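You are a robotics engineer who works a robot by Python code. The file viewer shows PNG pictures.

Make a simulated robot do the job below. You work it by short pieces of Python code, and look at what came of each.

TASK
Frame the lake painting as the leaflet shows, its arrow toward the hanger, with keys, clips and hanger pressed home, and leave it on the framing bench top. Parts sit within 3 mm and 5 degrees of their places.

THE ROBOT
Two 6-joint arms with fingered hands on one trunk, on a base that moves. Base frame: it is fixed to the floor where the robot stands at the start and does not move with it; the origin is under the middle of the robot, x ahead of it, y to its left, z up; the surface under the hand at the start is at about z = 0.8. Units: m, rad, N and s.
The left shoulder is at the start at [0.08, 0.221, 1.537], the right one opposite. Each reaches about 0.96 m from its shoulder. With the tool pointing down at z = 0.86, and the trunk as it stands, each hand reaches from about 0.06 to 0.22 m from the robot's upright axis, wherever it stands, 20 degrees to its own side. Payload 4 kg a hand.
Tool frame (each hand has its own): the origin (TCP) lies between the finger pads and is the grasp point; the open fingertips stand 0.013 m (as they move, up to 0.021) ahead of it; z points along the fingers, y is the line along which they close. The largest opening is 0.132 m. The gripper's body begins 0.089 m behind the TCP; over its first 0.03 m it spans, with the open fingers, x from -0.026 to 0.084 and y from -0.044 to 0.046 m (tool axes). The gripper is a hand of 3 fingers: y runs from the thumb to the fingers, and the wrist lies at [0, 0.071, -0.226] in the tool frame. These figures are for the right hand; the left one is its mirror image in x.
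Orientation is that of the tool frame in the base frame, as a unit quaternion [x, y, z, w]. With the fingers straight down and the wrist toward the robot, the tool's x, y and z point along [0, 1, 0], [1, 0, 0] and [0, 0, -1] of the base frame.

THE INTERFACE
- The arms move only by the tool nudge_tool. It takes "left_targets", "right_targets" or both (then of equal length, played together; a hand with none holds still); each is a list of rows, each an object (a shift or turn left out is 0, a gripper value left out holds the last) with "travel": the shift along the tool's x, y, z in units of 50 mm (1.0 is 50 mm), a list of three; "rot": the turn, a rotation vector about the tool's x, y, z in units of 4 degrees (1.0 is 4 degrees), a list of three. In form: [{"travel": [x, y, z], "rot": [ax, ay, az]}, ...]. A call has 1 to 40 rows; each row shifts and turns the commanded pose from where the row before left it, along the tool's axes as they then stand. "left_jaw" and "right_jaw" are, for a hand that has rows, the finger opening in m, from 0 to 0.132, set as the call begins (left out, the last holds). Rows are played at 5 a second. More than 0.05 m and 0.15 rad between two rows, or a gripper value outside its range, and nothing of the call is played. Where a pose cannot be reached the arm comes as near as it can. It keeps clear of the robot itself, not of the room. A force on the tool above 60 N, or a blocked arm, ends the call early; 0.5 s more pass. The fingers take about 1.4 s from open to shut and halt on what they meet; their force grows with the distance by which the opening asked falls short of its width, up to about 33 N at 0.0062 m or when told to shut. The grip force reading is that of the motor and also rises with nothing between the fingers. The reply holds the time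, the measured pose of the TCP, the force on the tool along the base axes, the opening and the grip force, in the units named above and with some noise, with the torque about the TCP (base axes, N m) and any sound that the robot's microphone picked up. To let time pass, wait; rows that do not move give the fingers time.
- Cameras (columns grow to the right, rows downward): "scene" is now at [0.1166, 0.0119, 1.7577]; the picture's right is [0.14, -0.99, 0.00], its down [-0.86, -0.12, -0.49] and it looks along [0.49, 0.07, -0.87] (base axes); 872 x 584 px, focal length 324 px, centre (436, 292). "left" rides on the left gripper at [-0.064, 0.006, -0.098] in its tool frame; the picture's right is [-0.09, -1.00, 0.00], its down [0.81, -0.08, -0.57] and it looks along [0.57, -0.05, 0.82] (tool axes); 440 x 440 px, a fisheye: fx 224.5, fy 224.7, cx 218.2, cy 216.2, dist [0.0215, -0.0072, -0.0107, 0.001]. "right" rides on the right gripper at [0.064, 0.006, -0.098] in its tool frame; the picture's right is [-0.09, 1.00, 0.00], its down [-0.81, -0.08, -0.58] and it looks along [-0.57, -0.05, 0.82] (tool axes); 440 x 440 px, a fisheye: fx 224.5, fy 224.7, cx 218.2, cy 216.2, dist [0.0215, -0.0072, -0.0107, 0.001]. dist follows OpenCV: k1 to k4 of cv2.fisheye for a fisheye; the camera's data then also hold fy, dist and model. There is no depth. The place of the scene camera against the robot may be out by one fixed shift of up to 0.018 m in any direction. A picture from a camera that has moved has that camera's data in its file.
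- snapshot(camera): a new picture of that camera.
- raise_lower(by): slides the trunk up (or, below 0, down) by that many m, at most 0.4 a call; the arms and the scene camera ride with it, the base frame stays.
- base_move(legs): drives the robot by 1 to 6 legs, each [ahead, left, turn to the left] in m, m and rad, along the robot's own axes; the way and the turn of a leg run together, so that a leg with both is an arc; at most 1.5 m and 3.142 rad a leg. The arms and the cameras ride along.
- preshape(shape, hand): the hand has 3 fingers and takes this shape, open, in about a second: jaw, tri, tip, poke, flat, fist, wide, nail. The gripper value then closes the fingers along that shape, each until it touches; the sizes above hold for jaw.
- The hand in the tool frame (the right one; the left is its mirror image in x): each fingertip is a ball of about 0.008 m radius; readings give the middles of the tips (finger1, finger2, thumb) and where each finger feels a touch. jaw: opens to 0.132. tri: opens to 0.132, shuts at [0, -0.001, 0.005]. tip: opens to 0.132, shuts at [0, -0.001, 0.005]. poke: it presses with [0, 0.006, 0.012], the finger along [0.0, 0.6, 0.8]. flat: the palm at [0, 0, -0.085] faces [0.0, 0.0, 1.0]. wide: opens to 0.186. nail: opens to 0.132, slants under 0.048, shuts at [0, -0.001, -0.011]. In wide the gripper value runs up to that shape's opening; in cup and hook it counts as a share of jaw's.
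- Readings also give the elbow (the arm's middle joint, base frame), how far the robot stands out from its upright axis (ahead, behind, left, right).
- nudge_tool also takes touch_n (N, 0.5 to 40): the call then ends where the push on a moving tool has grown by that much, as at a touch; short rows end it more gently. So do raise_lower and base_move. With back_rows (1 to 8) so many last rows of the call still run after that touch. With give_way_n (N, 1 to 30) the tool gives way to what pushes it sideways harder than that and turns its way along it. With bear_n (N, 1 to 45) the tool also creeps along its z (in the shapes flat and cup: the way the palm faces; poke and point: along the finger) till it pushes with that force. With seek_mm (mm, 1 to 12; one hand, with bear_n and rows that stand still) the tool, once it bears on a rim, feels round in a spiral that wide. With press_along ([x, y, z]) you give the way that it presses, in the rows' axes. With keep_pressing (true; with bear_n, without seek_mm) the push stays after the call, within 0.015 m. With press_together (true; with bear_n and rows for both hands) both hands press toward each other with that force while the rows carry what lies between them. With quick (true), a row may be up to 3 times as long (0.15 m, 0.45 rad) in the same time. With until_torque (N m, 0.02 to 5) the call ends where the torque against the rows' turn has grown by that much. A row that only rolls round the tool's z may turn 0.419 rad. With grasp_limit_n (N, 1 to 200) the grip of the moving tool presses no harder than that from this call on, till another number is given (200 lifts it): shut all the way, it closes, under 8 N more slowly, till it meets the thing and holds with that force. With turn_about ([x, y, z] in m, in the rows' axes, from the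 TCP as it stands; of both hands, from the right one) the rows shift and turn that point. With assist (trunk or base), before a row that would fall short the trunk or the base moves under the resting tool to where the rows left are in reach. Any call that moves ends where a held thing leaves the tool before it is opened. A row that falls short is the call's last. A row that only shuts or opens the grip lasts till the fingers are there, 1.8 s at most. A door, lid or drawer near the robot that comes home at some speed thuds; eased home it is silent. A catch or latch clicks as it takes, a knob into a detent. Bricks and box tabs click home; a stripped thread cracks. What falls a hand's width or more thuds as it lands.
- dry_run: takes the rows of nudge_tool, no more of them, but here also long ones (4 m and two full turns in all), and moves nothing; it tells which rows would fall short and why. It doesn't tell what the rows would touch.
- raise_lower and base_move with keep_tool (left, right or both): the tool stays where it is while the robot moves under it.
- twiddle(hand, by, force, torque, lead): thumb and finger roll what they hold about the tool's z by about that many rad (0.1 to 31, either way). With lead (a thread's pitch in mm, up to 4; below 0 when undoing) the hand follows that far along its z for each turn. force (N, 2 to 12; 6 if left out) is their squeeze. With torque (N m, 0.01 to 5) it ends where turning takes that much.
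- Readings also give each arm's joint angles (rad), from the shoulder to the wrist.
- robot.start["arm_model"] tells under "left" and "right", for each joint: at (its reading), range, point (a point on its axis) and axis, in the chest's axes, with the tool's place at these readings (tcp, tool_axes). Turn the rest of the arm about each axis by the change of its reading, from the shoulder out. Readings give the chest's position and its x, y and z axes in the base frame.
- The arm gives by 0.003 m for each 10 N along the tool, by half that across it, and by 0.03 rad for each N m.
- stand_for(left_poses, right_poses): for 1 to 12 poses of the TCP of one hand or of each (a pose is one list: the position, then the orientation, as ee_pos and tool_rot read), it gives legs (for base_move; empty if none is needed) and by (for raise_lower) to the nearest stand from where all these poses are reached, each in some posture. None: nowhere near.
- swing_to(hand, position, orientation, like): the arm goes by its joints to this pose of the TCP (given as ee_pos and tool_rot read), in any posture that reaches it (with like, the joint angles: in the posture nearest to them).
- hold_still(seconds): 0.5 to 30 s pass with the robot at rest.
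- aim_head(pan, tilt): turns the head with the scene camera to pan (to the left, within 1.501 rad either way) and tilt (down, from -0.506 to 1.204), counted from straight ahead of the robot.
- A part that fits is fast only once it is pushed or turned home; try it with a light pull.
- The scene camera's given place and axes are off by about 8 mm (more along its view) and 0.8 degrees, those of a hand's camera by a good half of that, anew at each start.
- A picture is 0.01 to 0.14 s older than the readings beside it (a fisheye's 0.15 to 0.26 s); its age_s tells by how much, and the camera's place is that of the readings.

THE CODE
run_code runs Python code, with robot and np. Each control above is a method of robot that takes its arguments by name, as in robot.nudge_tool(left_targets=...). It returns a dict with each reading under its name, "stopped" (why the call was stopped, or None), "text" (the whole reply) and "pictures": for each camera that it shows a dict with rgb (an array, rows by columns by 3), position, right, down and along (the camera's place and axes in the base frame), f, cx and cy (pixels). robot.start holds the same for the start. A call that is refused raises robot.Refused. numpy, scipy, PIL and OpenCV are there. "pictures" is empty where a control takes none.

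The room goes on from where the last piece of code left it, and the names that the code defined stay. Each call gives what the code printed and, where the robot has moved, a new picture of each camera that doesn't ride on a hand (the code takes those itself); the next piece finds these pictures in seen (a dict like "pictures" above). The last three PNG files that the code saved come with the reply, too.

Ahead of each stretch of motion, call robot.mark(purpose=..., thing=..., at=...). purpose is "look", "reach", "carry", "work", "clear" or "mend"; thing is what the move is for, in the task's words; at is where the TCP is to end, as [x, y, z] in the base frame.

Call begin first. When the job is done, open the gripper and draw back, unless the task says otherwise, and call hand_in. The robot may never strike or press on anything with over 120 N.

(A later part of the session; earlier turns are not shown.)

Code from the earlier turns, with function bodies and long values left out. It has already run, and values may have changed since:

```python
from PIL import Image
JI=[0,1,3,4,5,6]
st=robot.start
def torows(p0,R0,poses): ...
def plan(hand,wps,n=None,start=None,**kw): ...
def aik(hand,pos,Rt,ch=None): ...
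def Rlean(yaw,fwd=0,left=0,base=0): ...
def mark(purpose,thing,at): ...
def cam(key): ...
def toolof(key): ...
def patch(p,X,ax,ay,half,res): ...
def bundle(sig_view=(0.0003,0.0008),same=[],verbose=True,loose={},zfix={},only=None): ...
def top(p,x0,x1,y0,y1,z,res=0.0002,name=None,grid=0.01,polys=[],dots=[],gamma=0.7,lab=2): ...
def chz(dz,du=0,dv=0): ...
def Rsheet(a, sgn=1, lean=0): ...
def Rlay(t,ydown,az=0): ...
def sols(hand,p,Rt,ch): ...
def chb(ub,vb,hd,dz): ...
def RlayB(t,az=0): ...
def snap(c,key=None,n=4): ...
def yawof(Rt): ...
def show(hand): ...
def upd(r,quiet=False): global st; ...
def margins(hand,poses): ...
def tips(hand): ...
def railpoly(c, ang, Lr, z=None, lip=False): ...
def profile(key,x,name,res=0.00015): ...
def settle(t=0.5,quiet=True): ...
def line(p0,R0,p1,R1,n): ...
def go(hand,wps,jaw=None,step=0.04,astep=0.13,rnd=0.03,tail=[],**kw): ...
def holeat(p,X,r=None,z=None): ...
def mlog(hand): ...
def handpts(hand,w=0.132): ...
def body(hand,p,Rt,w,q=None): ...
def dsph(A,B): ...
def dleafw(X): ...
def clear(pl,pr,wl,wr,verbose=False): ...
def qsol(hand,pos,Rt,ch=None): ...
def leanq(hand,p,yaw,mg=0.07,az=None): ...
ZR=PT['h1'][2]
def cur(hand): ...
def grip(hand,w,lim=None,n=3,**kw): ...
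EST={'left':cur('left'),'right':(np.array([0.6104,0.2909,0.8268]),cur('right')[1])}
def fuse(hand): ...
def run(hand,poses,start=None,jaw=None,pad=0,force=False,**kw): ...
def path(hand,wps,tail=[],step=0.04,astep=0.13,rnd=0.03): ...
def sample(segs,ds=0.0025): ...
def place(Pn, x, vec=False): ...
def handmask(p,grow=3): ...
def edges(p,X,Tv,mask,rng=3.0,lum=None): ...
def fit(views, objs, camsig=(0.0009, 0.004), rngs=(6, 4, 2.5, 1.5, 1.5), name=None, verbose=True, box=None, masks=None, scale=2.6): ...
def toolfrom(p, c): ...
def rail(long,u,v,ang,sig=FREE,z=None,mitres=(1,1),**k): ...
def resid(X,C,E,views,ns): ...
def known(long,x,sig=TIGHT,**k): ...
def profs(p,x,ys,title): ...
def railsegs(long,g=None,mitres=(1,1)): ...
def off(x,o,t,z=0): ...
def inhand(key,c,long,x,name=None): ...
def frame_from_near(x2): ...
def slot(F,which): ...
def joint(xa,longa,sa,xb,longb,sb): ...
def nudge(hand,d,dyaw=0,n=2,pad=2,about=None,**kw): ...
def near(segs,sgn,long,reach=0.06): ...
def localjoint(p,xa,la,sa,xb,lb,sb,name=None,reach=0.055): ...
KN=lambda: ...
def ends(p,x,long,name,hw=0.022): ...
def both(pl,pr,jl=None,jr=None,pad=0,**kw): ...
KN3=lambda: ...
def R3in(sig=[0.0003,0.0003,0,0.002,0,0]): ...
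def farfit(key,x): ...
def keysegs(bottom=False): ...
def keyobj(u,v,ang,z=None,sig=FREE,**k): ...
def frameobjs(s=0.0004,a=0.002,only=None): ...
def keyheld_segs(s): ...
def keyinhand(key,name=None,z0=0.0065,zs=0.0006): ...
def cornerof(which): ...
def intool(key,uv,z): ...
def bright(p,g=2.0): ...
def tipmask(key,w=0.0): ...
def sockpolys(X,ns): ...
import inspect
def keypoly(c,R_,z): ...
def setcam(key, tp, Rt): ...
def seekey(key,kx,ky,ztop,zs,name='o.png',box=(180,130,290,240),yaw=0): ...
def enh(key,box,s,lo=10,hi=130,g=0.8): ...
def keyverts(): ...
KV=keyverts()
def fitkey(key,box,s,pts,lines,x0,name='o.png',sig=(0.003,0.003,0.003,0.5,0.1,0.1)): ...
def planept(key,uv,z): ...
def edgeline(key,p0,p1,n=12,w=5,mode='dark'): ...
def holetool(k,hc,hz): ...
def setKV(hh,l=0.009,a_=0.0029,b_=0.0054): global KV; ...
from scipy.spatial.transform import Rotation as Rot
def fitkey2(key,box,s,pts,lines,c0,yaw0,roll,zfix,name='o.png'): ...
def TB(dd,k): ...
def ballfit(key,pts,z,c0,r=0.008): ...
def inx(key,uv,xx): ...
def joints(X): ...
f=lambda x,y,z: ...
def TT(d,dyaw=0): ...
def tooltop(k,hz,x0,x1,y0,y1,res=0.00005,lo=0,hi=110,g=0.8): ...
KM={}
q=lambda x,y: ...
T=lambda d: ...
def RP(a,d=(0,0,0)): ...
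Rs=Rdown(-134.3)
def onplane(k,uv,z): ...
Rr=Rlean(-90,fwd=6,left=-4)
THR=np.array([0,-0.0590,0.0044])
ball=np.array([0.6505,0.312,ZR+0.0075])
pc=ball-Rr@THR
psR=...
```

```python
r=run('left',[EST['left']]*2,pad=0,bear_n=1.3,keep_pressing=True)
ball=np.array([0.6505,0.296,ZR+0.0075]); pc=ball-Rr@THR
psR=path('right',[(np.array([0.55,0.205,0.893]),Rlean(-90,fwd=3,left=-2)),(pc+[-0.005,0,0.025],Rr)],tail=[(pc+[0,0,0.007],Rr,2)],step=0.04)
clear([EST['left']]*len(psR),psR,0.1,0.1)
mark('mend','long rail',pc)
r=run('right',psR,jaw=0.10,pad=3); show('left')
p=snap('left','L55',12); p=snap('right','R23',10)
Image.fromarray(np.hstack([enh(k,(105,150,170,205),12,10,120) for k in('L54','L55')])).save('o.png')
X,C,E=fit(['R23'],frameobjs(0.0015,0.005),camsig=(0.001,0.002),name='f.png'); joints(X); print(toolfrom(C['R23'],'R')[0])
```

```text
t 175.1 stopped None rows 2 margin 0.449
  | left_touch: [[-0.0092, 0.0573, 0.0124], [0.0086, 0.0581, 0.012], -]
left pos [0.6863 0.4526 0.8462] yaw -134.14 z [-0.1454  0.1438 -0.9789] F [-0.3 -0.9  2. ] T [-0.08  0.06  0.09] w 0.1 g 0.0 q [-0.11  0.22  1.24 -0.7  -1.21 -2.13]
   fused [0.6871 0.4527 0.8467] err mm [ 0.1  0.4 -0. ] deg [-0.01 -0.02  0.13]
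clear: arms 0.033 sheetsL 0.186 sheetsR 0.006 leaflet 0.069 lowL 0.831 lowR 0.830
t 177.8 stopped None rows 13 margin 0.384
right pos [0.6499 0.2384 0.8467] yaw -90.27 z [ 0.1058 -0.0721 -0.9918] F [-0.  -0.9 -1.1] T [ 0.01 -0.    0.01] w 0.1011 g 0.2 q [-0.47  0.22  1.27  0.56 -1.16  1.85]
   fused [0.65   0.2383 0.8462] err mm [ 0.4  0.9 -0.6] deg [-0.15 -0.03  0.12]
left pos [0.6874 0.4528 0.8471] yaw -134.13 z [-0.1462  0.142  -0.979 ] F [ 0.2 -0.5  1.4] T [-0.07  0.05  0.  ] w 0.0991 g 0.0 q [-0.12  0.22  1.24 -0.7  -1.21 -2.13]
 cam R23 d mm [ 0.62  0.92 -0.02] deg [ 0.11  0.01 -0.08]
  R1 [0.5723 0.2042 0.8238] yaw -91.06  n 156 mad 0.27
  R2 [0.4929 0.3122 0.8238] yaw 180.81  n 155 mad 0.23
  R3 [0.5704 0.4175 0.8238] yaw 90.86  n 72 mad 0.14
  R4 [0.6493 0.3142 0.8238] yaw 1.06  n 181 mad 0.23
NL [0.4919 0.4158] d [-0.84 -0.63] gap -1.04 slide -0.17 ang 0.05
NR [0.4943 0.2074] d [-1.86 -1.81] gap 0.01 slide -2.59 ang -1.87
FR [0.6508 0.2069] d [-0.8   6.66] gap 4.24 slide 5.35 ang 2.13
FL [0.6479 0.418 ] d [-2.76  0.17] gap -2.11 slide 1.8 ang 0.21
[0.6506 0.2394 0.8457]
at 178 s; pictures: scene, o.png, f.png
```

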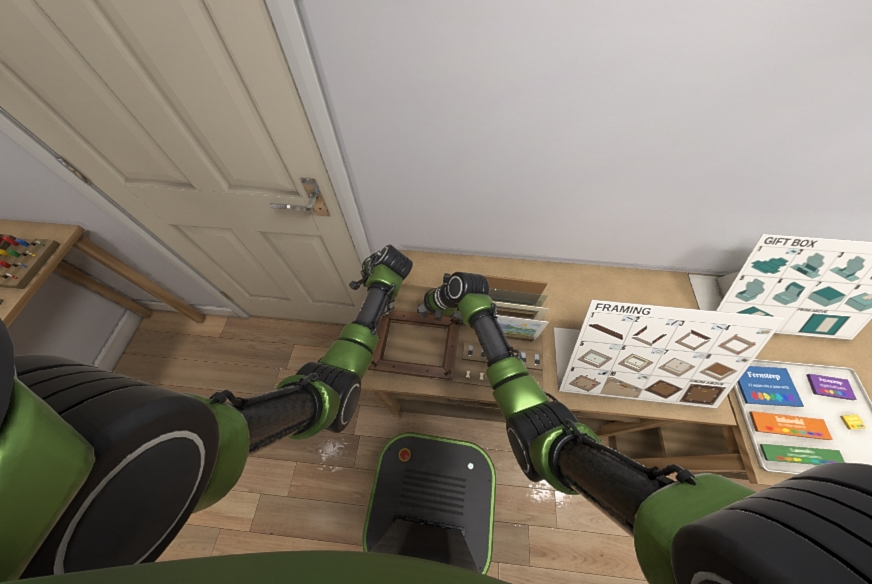

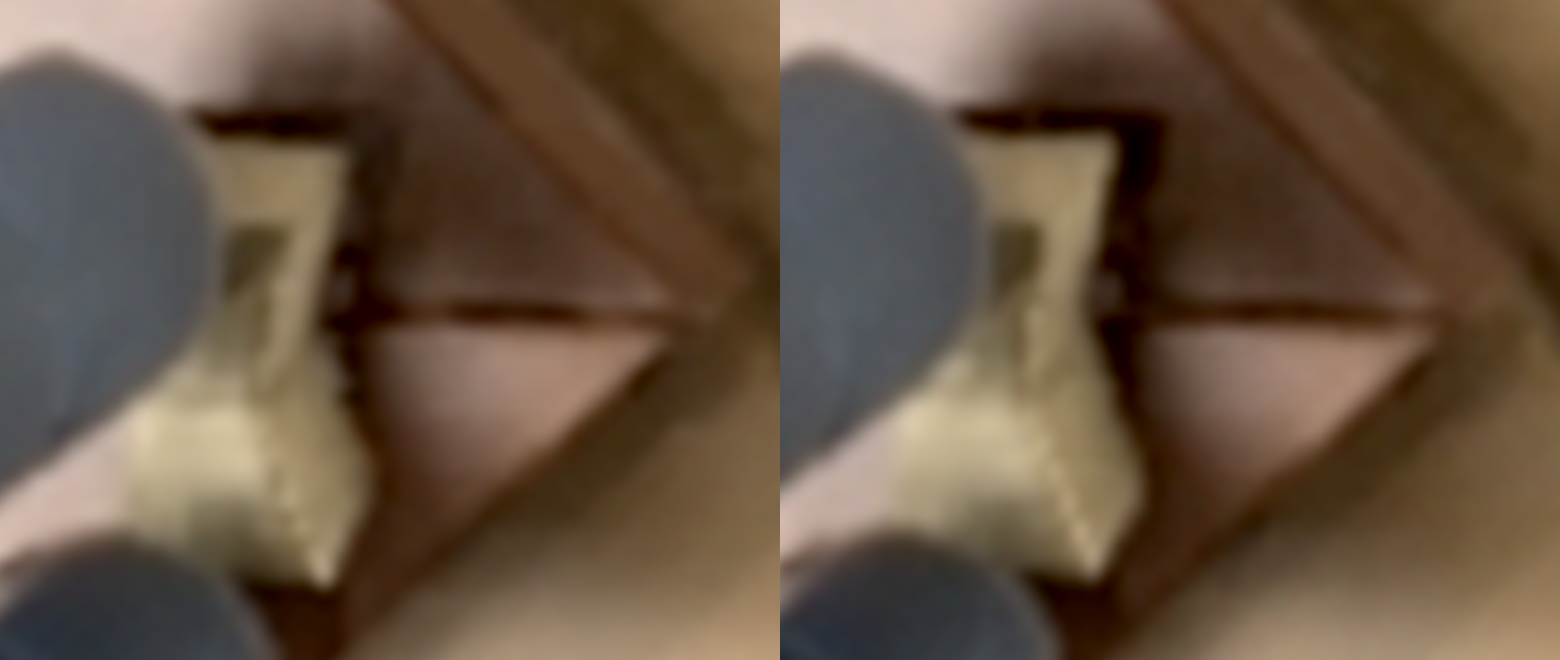

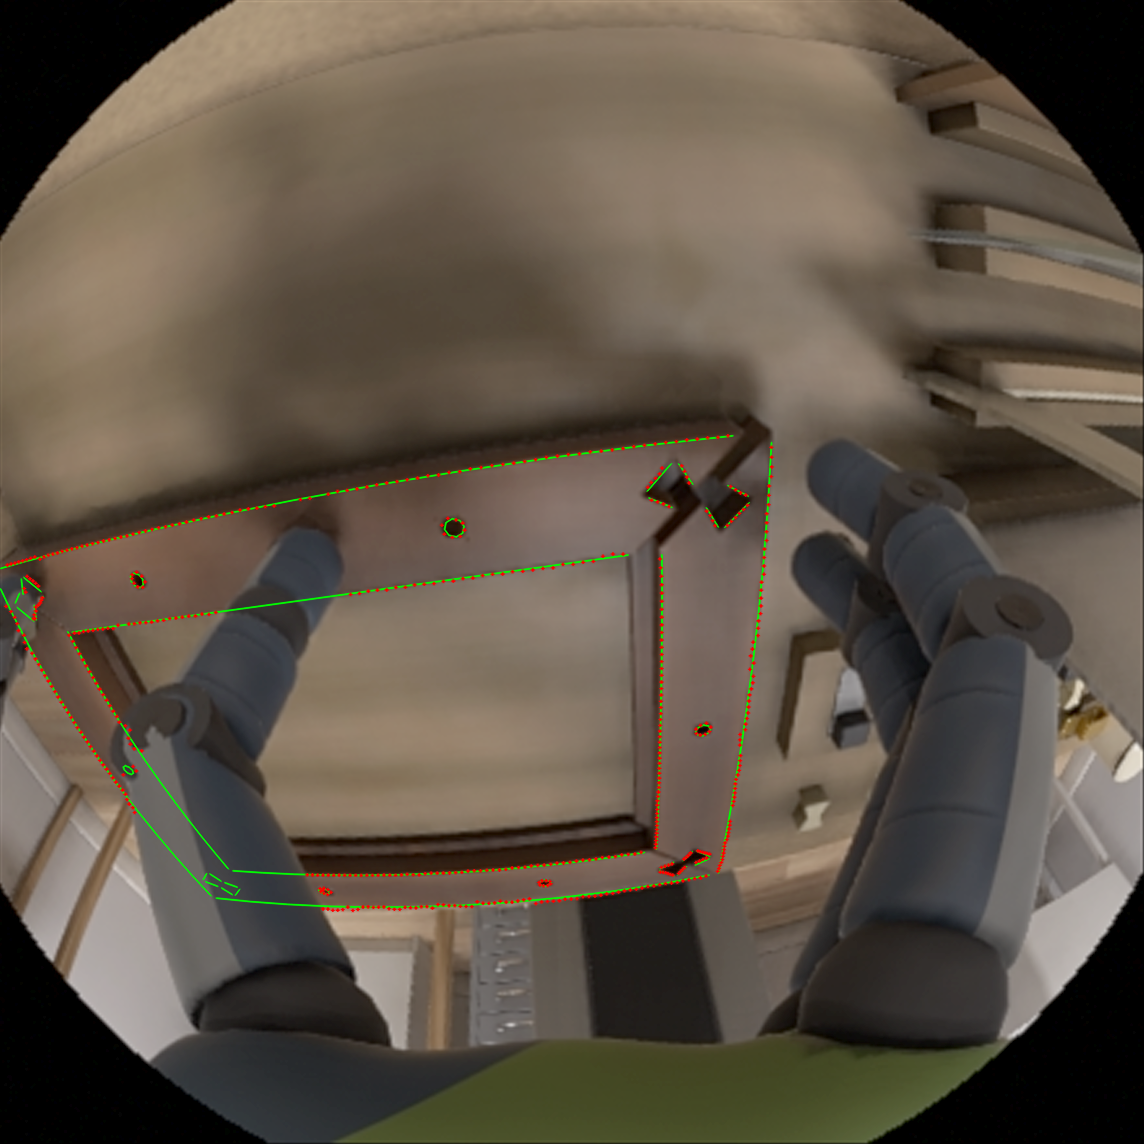

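```python
r=nudge('right',(-1,0,-5.3),n=3,pad=1)
p0,R0=EST['right']; print('touch' in r['text'])
ps=[(p0+np.array(d)*1e-3,R0) for d in [(0,0,-0.5),(0,0,-1),(0,0,-1),(0.15,0.4,-1),(0.3,0.8,-1),(0.45,1.2,-1),(0.6,1.6,-1)]]
r=run('right',ps,pad=3,bear_n=2.5); show('left')
p=snap('left','L56',12); p=snap('right','R24',10)
Image.fromarray(np.hstack([enh(k,(105,150,170,205),12,10,120) for k in('L55','L56')])).save('o.png')
X,C,E=fit(['R24'],frameobjs(0.0015,0.005),camsig=(0.001,0.002)); joints(X); print(toolfrom(C['R24'],'R')[0])
```

```text
t 178.8 stopped None rows 4 margin 0.453
right pos [0.6483 0.238  0.842 ] yaw -90.27 z [ 0.1058 -0.0721 -0.9918] F [0.4 0.2 0.1] T [-0.01  0.    0.  ] w 0.1011 g 0.2 q [-0.47  0.22  1.26  0.56 -1.14  1.85]
   fused [0.649  0.2386 0.8415] err mm [0.1 0.5 0.4] deg [ 0.   -0.02 -0.04]
True
t 181.4 stopped None rows 10 margin 0.445
  | right_touch: [-, -, [-0.0051, -0.0659, 0.0119]]
right pos [0.6491 0.2406 0.8416] yaw -90.37 z [ 0.1039 -0.0702 -0.9921] F [ 0.9 -1.2  2.3] T [0.14 0.   0.  ] w 0.0997 g 0.2 q [-0.47  0.22  1.25  0.57 -1.14  1.84]
   fused [0.6489 0.2397 0.8409] err mm [-0.6  0.   0.8] deg [ 0.15  0.03 -0.03]
left pos [0.6873 0.4527 0.8472] yaw -134.13 z [-0.1462  0.142  -0.979 ] F [-0.8 -0.   1.2] T [-0.06  0.05  0.05] w 0.099 g 0.1 q [-0.12  0.22  1.24 -0.7  -1.21 -2.13]
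 cam R24 d mm [ 0.65  1.27 -1.19] deg [ 0.1   0.06 -0.06]
  R1 [0.5721 0.2039 0.8238] yaw -91.16  n 154 mad 0.30
  R2 [0.4933 0.3121 0.8238] yaw 180.73  n 152 mad 0.19
  R3 [0.5702 0.4171 0.8238] yaw 90.86  n 70 mad 0.16
  R4 [0.6492 0.3143 0.8238] yaw 1.06  n 175 mad 0.20
NL [0.4921 0.4155] d [-1.5  -0.97] gap -1.74 slide -0.4 ang 0.13
NR [0.4944 0.2073] d [-2.2  -1.86] gap -0.18 slide -2.86 ang -1.89
FR [0.6507 0.2068] d [-0.73  7.17] gap 4.66 slide 5.68 ang 2.22
FL [0.6478 0.4178] d [-2.64  0.71] gap -2.4 slide 1.33 ang 0.2
[0.6493 0.2403 0.839 ]
at 181 s; pictures: scene, o.png
```

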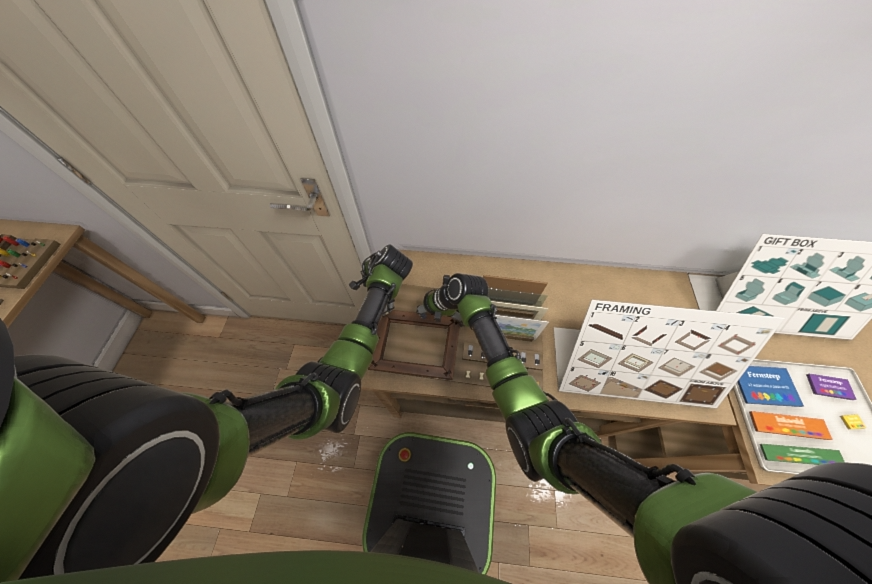

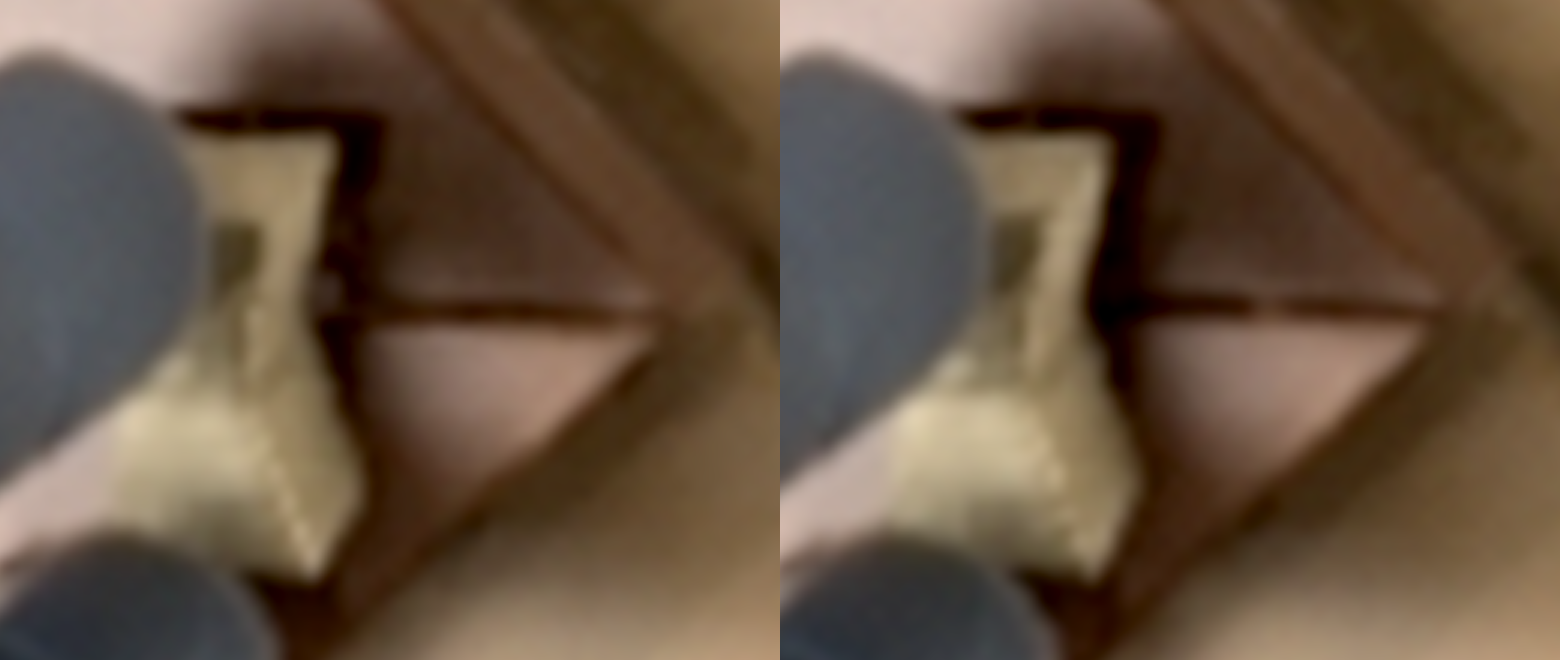

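```python
p0,R0=EST['right']
ps=[(p0+np.array(d)*1e-3,R0) for d in [(0.2,0.4,0),(0.4,0.8,0),(0.6,1.2,0),(0.7,1.5,0)]]
r=run('right',ps,pad=3,bear_n=2.5); show('left'); print(st['right_mean force'])
p=snap('left','L57',12); p=snap('right','R25',10)
Image.fromarray(np.hstack([enh(k,(105,150,170,205),12,10,120) for k in('L56','L57')])).save('o.png')
X,C,E=fit(['R25'],frameobjs(0.0015,0.005),camsig=(0.001,0.002)); joints(X); print(toolfrom(C['R25'],'R')[0])
```

```text
t 183.4 stopped None rows 7 margin 0.444
  | right_touch: [-, -, [-0.0046, -0.0658, 0.0123]]
right pos [0.6496 0.2411 0.8414] yaw -90.37 z [ 0.1039 -0.0702 -0.9921] F [-0.4 -1.   2.3] T [0.11 0.04 0.02] w 0.0996 g 0.1 q [-0.47  0.22  1.24  0.57 -1.13  1.84]
   fused [0.65   0.2403 0.8409] err mm [ 0.4 -0.9  0. ] deg [-0.01  0.03 -0.  ]
left pos [0.6874 0.4528 0.8472] yaw -134.13 z [-0.1462  0.142  -0.979 ] F [-0.2 -0.1  1.1] T [-0.06  0.05  0.03] w 0.099 g 0.0 q [-0.12  0.22  1.24 -0.7  -1.21 -2.13]
[-0.01, -0.64, 2.23]
 cam R25 d mm [ 0.24  1.7  -0.92] deg [ 0.17  0.04 -0.07]
  R1 [0.5724 0.2035 0.8238] yaw -91.13  n 154 mad 0.26
  R2 [0.4929 0.3116 0.8238] yaw 180.78  n 154 mad 0.23
  R3 [0.5707 0.4173 0.8238] yaw 90.84  n 70 mad 0.16
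  R4 [0.6497 0.314  0.8238] yaw 1.02  n 173 mad 0.25
NL [0.4921 0.4154] d [-0.58 -0.26] gap -0.59 slide -0.23 ang 0.07
NR [0.4944 0.2068] d [-1.66 -1.86] gap 0.19 slide -2.49 ang -1.9
FR [0.651  0.2064] d [-0.61  7.27] gap 4.81 slide 5.66 ang 2.14
FL [0.6483 0.4177] d [-2.59  0.23] gap -2.02 slide 1.64 ang 0.18
[0.6504 0.2415 0.8395]
at 184 s; pictures: scene, o.png
```

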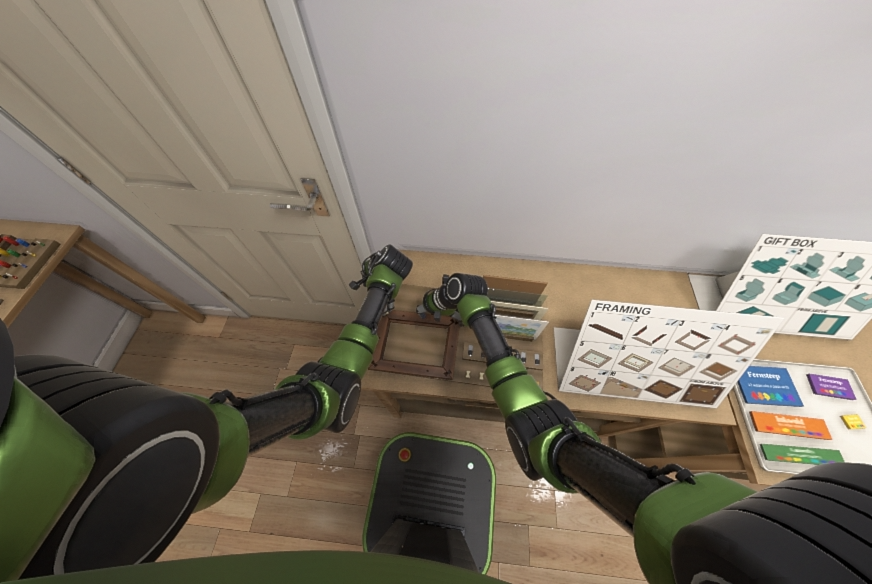

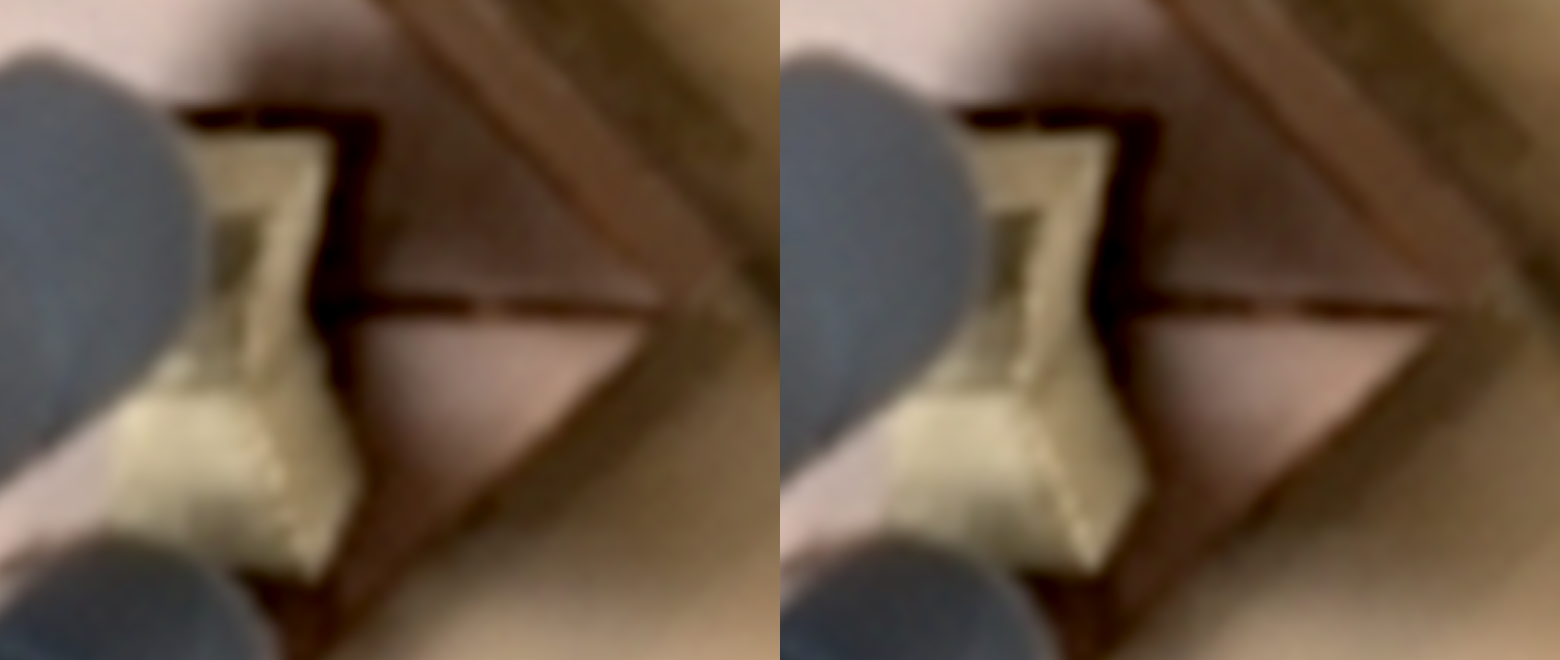

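```python
p0,R0=EST['right']; b0=p0+R0@THR; R1=Rlean(-90,fwd=1,left=3.5)
p1=b0+[0,0.004,0.002]-R1@THR
ps=[(p0+[0,0,0.002],R0)]+line(p0+[0,0,0.002],R0,p1,R1,3)
print([(p1+R1@np.array([sx*0.012,0.058,0.0055])).round(4) for sx in(-1,1)])
ps[-1]=(p1-[0,0.004,0],R1); ps[-2]=(ps[-2][0]-[0,0.0027,0],ps[-2][1]); ps[-3]=(ps[-3][0]-[0,0.0013,0],ps[-3][1])
print([(ps[-1][0]+R1@np.array([sx*0.012,0.058,0.0055])).round(4) for sx in(-1,1)])
o=clear([EST['left']]*len(ps),ps,0.1,0.1); print(margins('right',ps))
```

```text
[array([0.6389, 0.1861, 0.826 ]), array([0.6629, 0.1861, 0.8264])]
[array([0.6389, 0.1821, 0.826 ]), array([0.6629, 0.1821, 0.8264])]
clear: arms 0.038 sheetsL 0.186 sheetsR 0.015 leaflet 0.177 lowL 0.831 lowR 0.818
(0.374, 0.06)
at 184 s; pictures: none, as the robot has not moved
```

```python
p1=b0+[0,-0.003,0.001]-R1@THR
ps=[(p0+[0,0,0.002],R0)]+line(p0+[0,0,0.002],R0,p1,R1,3)
r=run('right',ps,pad=1)
p0,R0=EST['right']
ps=[(p0+np.array(d)*1e-3,R0) for d in [(0,0,-0.7),(0,0,-1.4),(0,0,-1.6),(0.25,0.4,-1.6),(0.5,0.8,-1.6),(0.75,1.2,-1.6),(0.9,1.5,-1.6)]]
r=run('right',ps,pad=3,bear_n=2.5); show('left'); print(st['right_mean force'])
p=snap('left','L58',12); p=snap('right','R26',10)
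Image.fromarray(np.hstack([enh(k,(105,150,170,205),12,10,120) for k in('L57','L58')])).save('o.png')
X,C,E=fit(['R26'],frameobjs(0.0015,0.005),camsig=(0.001,0.002)); joints(X); print(toolfrom(C['R26'],'R')[0])
```

```text
t 184.9 stopped None rows 5 margin 0.375
right pos [0.6496 0.2386 0.8341] yaw -90.14 z [ 0.0197  0.0629 -0.9978] F [0.1 0.3 0. ] T [ 0.01 -0.   -0.01] w 0.1001 g 0.0 q [-0.38  0.25  1.16  0.76 -1.18  1.73]
   fused [0.6505 0.2381 0.8335] err mm [-0.3  1.4 -0.7] deg [ 0.18 -0.12 -0.16]
t 187.5 stopped None rows 10 margin 0.367
  | right_touch: [-, -, [-0.0023, -0.0617, 0.0123]]
right pos [0.6506 0.24   0.8326] yaw -90.14 z [ 0.0197  0.0629 -0.9978] F [-0.  -0.2  1.3] T [ 0.06 -0.03 -0.04] w 0.0995 g 0.1 q [-0.39  0.25  1.15  0.76 -1.17  1.72]
   fused [0.6508 0.2397 0.8316] err mm [-0.9  1.4 -1. ] deg [-0.04 -0.01 -0.05]
left pos [0.6874 0.4529 0.8469] yaw -134.14 z [-0.1454  0.1438 -0.9789] F [-0.7 -0.   0.3] T [-0.    0.05 -0.02] w 0.0985 g 0.0 q [-0.12  0.22  1.24 -0.7  -1.21 -2.13]
[0.19, -0.77, 2.63]
 cam R26 d mm [0.15 0.69 0.41] deg [ 0.11 -0.1  -0.09]
  R1 [0.5717 0.2053 0.8238] yaw -90.14  n 151 mad 0.31
  R2 [0.4931 0.3119 0.8238] yaw 180.48  n 171 mad 0.23
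  R3 [0.572  0.4172 0.8238] yaw 90.71  n 63 mad 0.14
  R4 [0.6492 0.3143 0.8238] yaw 0.91  n 187 mad 0.21
NL [0.4931 0.4156] d [ 0.01 -0.44] gap -0.3 slide 0.31 ang 0.23
NR [0.4938 0.2071] d [-2.05 -1.69] gap -0.25 slide -2.64 ang -0.62
FR [0.6503 0.2082] d [-0.55  4.52] gap 2.86 slide 3.6 ang 1.04
FL [0.6488 0.4178] d [-4.15  0.9 ] gap -3.6 slide 2.25 ang 0.19
[0.6513 0.2403 0.8308]
at 188 s; pictures: scene, o.png
```

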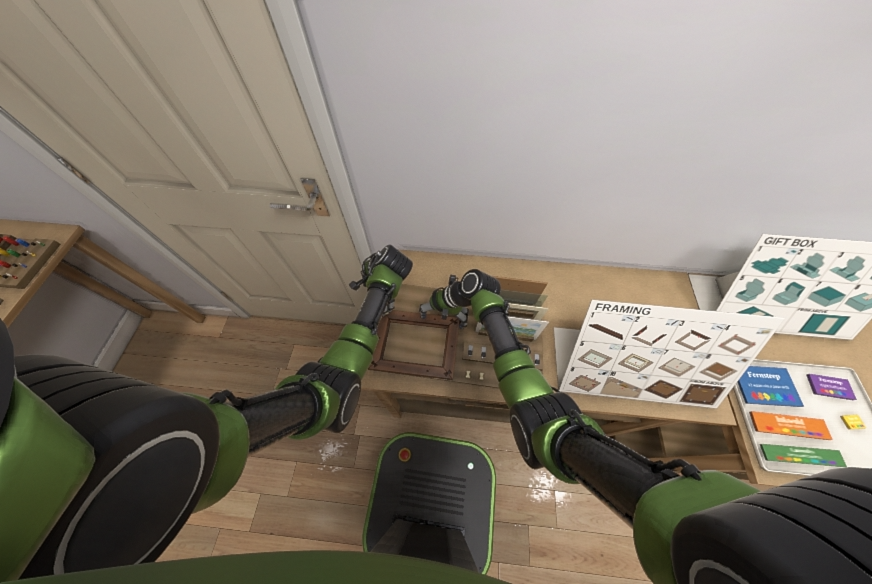

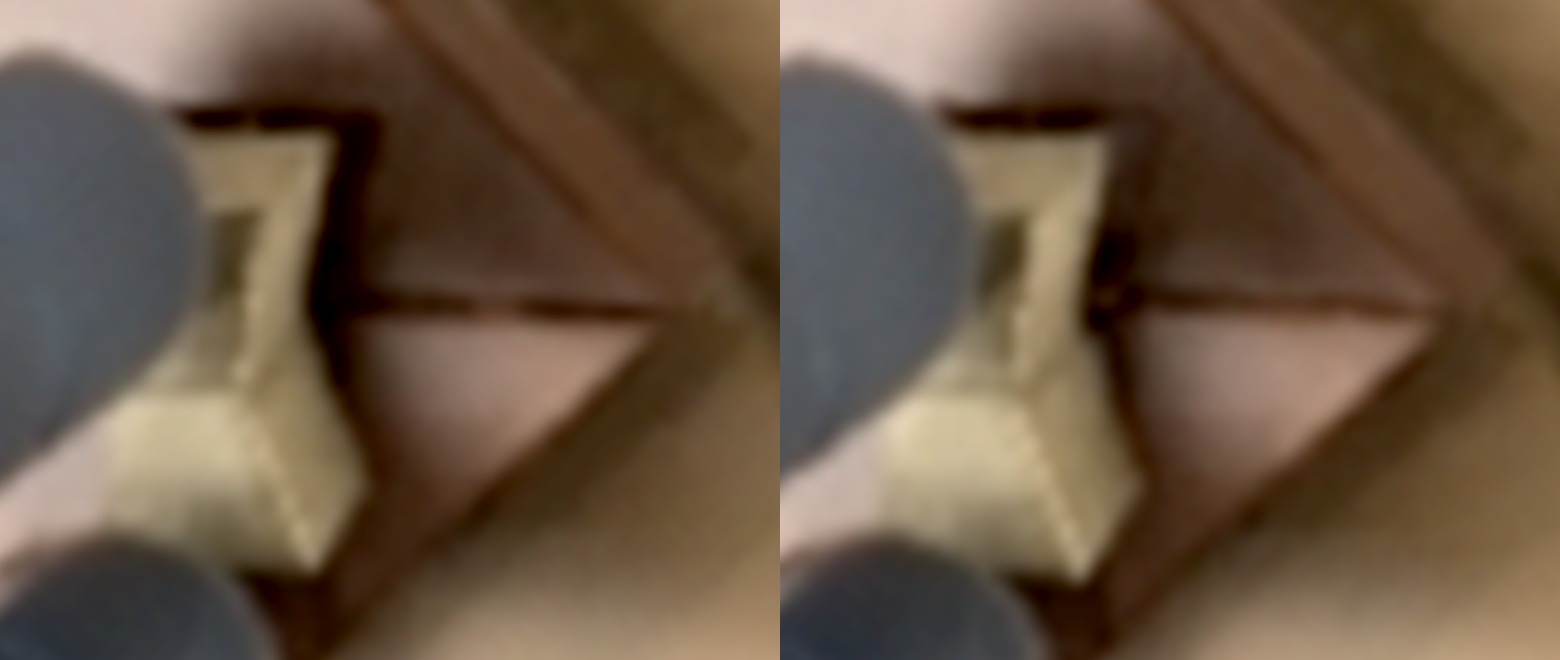

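```python
p0,R0=EST['right']
ps=[(p0+np.array(d)*1e-3,R0) for d in [(0.3,0.35,0),(0.6,0.7,0),(0.9,1.05,0),(1.1,1.3,0)]]
r=run('right',ps,pad=3,bear_n=2.5); show('left'); print(st['right_mean force'])
p=snap('left','L59',16); p=snap('right','R27',10)
Image.fromarray(np.hstack([enh(k,(105,150,170,205),12,10,120) for k in('L58','L59')])).save('o.png')
X,C,E=fit(['R27'],frameobjs(0.0015,0.005),camsig=(0.001,0.002)); joints(X); print(toolfrom(C['R27'],'R')[0])
```

```text
t 189.3 stopped None rows 7 margin 0.36
  | right_touch: [-, -, [-0.0031, -0.0635, 0.0129]]
right pos [0.6528 0.2414 0.8321] yaw -90.02 z [ 0.02    0.0689 -0.9974] F [-1.5 -0.7  2.8] T [0.2  0.07 0.05] w 0.1014 g 0.1 q [-0.39  0.26  1.14  0.76 -1.17  1.72]
   fused [0.6531 0.2408 0.8319] err mm [ 1.2 -0.2  0.3] deg [ 0.28 -0.01  0.08]
left pos [0.687  0.4525 0.8469] yaw -134.13 z [-0.1462  0.142  -0.979 ] F [-0.4  0.2  1.1] T [-0.06  0.02  0.  ] w 0.0975 g 0.1 q [-0.12  0.22  1.24 -0.7  -1.21 -2.13]
[-0.85, -0.11, 2.46]
 cam R27 d mm [-0.73  0.41 -0.89] deg [ 0.07  0.03 -0.09]
  R1 [0.5721 0.2057 0.8238] yaw -89.82  n 156 mad 0.36
  R2 [0.4934 0.3119 0.8238] yaw 180.36  n 172 mad 0.14
  R3 [0.5725 0.4173 0.8238] yaw 90.69  n 62 mad 0.12
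  R4 [0.6499 0.3145 0.8238] yaw 0.91  n 184 mad 0.21
NL [0.4936 0.4156] d [-0.03 -0.3 ] gap -0.24 slide 0.18 ang 0.33
NR [0.4941 0.2071] d [-1.76 -1.66] gap -0.08 slide -2.41 ang -0.19
FR [0.6508 0.2087] d [-0.34  3.75] gap 2.45 slide 2.88 ang 0.73
FL [0.6494 0.4178] d [-4.03  0.95] gap -3.56 slide 2.14 ang 0.22
[0.6526 0.2409 0.8308]
at 189 s; pictures: scene, o.png
```

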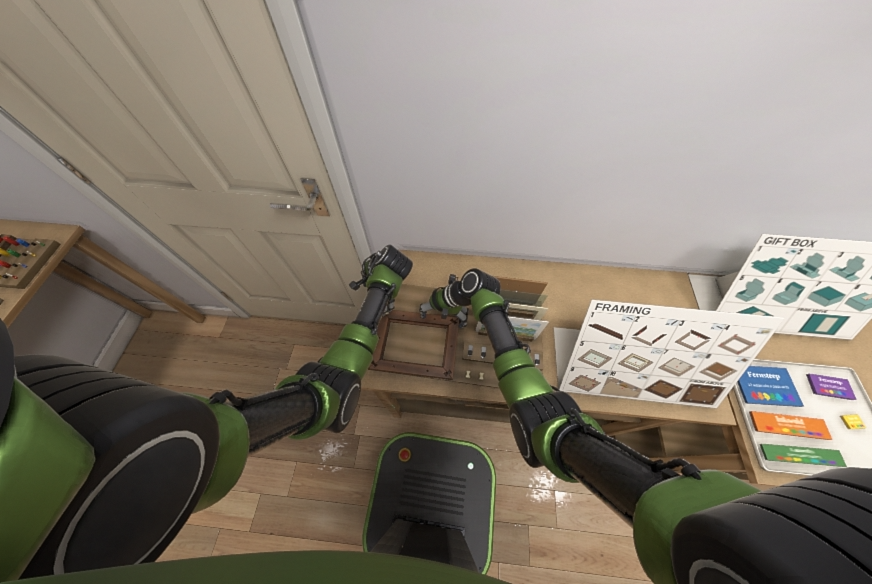

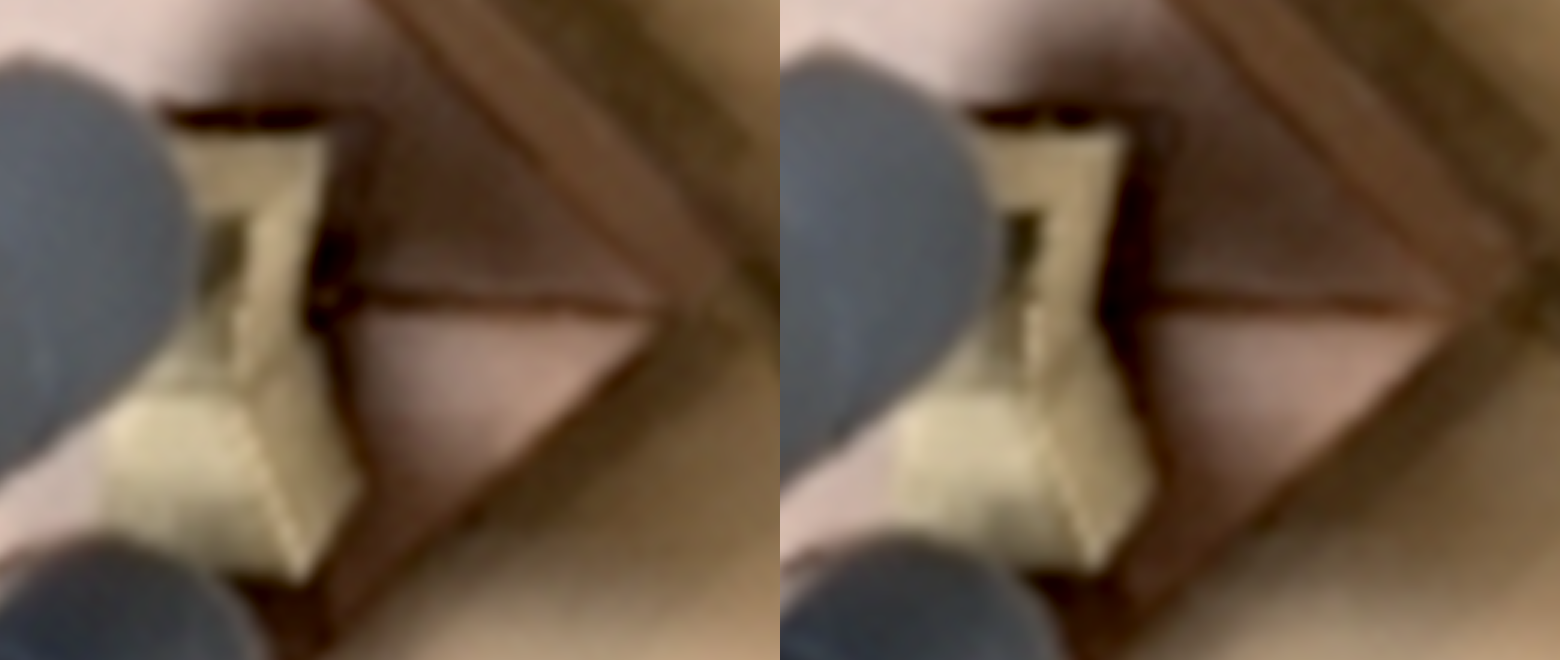

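```python
p=snap('left','L59',40)
im=enh('L59',(115,155,170,205),19,10,120); Image.fromarray(im).save('o.png')
q2=lambda x,y:(105+(x-780)/12,150+y/12)
x=fitkey('L59',np.array((105,150,170,205)),12,[(2,(1098-780,578)),(1,(1025-780,395)),(4,(900-780,400)),(6,(1130-780,130)),(7,(1095-780,315)),(0,(1047-780,208))],[((6,11),[(1000-780,128)]),((8,2),[(1150-780,495)]),((7,8),[(1135-780,420)])],np.array([-0.001,0.056,0.017,0,0,0]),sig=(0.003,0.003,0.0007,0.3,0.15,0.1),name='o2.png')
tp,Rt=toolof('L59'); PW=tp+(x[:3]+Rot.from_rotvec(x[3:]).apply(KV))@Rt.T
for dz in (0.0012,0.0002):
    zr=PW[6:,2].mean()-dz
    tipW=onplane('L59',q2(1470,312),zr); sc=tipW+Rs@np.array([0,0.021,0])
    print(((PW-sc)@Rs*1e3).round(1)[6:])
    for n,a in dict(nR=(1178,115),nmid=(1050,100),w3=(1148,290),w4=(1148,318),fR=(1168,480)).items(): print(n,((onplane('L59',q2(*a),zr)-sc)@Rs*1e3).round(1))
print(((PW-sc)@Rs*1e3).round(1)[:6])
```

```text
centre mm [-1.3 54.8 16.9] rot deg [ 0.2  2.5 -1.2] sd [0.4 0.3 0.7] [1.7 1.7 1.2] res [-0.1 -0.1 -0.4  0.3 -0.  -0.7 -0.5  0.3 -0.1 -0.6  0.5  0.1 -0.5 -0.3 -0.3 -0.1 -0.4 -0.1  0.   0.3 -0.2]
[[-8.6 -4.6 -2.7]
 [ 0.5 -2.2 -1.2]
 [ 9.5 -5.1  0.2]
 [ 9.8  6.3  0.3]
 [ 0.7  4.  -1.2]
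 [-8.4  6.8 -2.6]]
nR [-9.  -6.3  0. ]
nmid [-9.6  0.3  0. ]
w3 [-0.3 -4.7  0. ]
w4 [ 1.1 -4.6  0. ]
fR [ 9.4 -5.4  0. ]
[[-8.4 -4.4 -1.7]
 [ 0.8 -2.  -0.2]
 [ 9.8 -4.8  1.2]
 [10.1  6.6  1.3]
 [ 0.9  4.2 -0.2]
 [-8.1  7.  -1.6]]
nR [-8.9 -6.4  0. ]
nmid [-9.5  0.1  0. ]
w3 [-0.3 -4.8  0. ]
w4 [ 1.1 -4.8  0. ]
fR [ 9.3 -5.6  0. ]
[[ -6.7  -4.4 -11.6]
 [  2.4  -2.  -10.1]
 [ 11.4  -4.8  -8.6]
 [ 11.7   6.6  -8.5]
 [  2.5   4.2 -10. ]
 [ -6.5   7.  -11.5]]
at 189 s; pictures: o.png, o2.png
```

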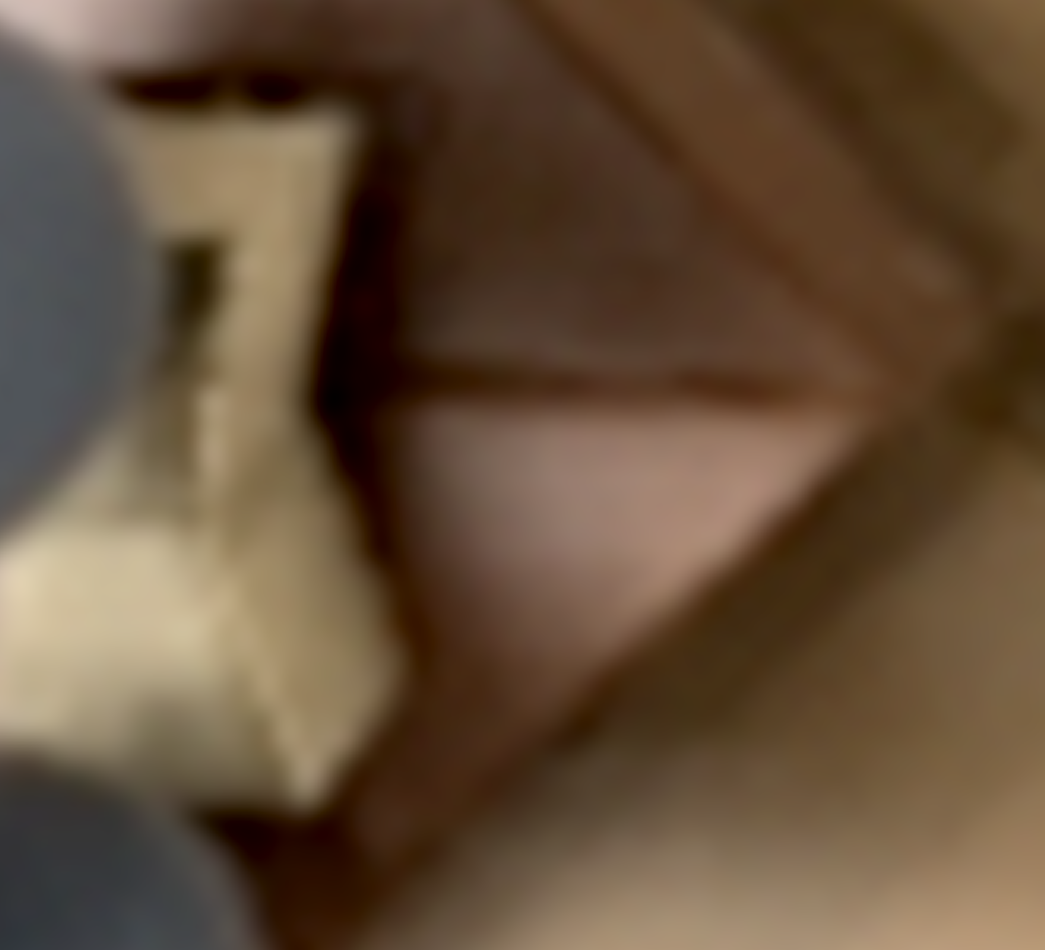

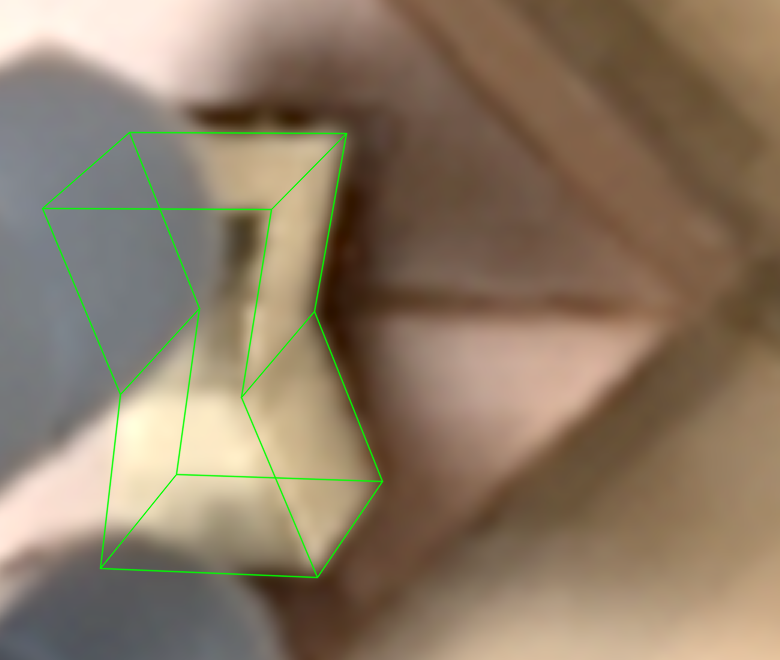

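```python
snap('left','L60',6); snap('right','R28',4); snap('scene','S32',4)
Image.fromarray(cam('L60')['rgb']).resize((880,880),Image.LANCZOS).save('a.png')
show('left'); show('right'); print(tips('left'))
print(EST)
```

```text
left pos [0.687  0.4525 0.8469] yaw -134.13 z [-0.1462  0.142  -0.979 ] F [-0.4  0.2  1.1] T [-0.06  0.02  0.  ] w 0.0975 g 0.1 q [-0.12  0.22  1.24 -0.7  -1.21 -2.13]
right pos [0.6528 0.2414 0.8321] yaw -90.02 z [ 0.02    0.0689 -0.9974] F [-1.5 -0.7  2.8] T [0.2  0.07 0.05] w 0.1014 g 0.1 q [-0.39  0.26  1.14  0.76 -1.17  1.72]
[[-0.012   0.058   0.0049]
 [ 0.0118  0.0577  0.0047]
 [-0.0005 -0.0588  0.0043]]
{'left': (array([0.6871, 0.4527, 0.8467]), array([[ 0.7025, -0.6967, -0.1451],
       [-0.6818, -0.7174,  0.1432],
       [-0.2038, -0.0017, -0.979 ]])), 'right': (array([0.6531, 0.2408, 0.8319]), array([[ 0.9998, -0.0009,  0.0201],
       [-0.0023, -0.9977,  0.0681],
       [ 0.02  , -0.0682, -0.9975]]))}
at 189 s; pictures: a.png
```

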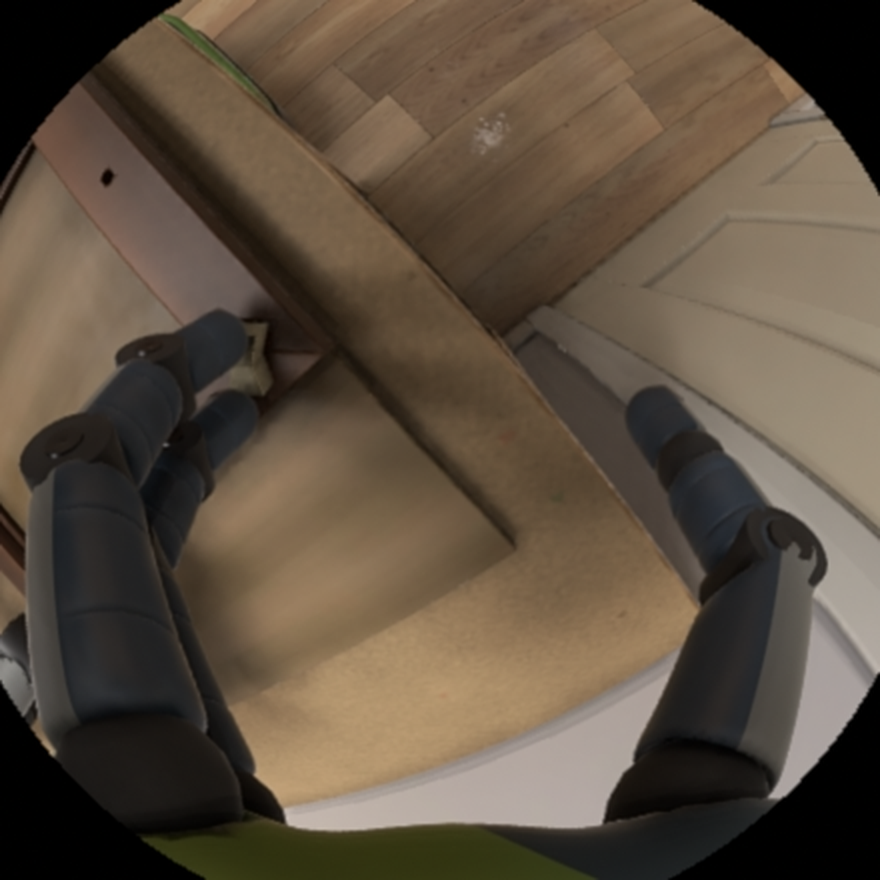

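```python
Image.fromarray(enh('L60',(95,140,175,220),12,5,120)).save('a.png')
Image.fromarray(cam('R28')['rgb']).resize((880,880),Image.LANCZOS).save('b.png')
Image.fromarray(cam('S32')['rgb']).save('c.png')
print(KV*1e3)
```

```text
[[-9.2 -5.7 -5. ]
 [ 0.  -3.1 -5. ]
 [ 9.2 -5.7 -5. ]
 [ 9.2  5.7 -5. ]
 [ 0.   3.1 -5. ]
 [-9.2  5.7 -5. ]
 [-9.2 -5.7  5. ]
 [ 0.  -3.1  5. ]
 [ 9.2 -5.7  5. ]
 [ 9.2  5.7  5. ]
 [ 0.   3.1  5. ]
 [-9.2  5.7  5. ]]
at 189 s; pictures: a.png, b.png, c.png
```

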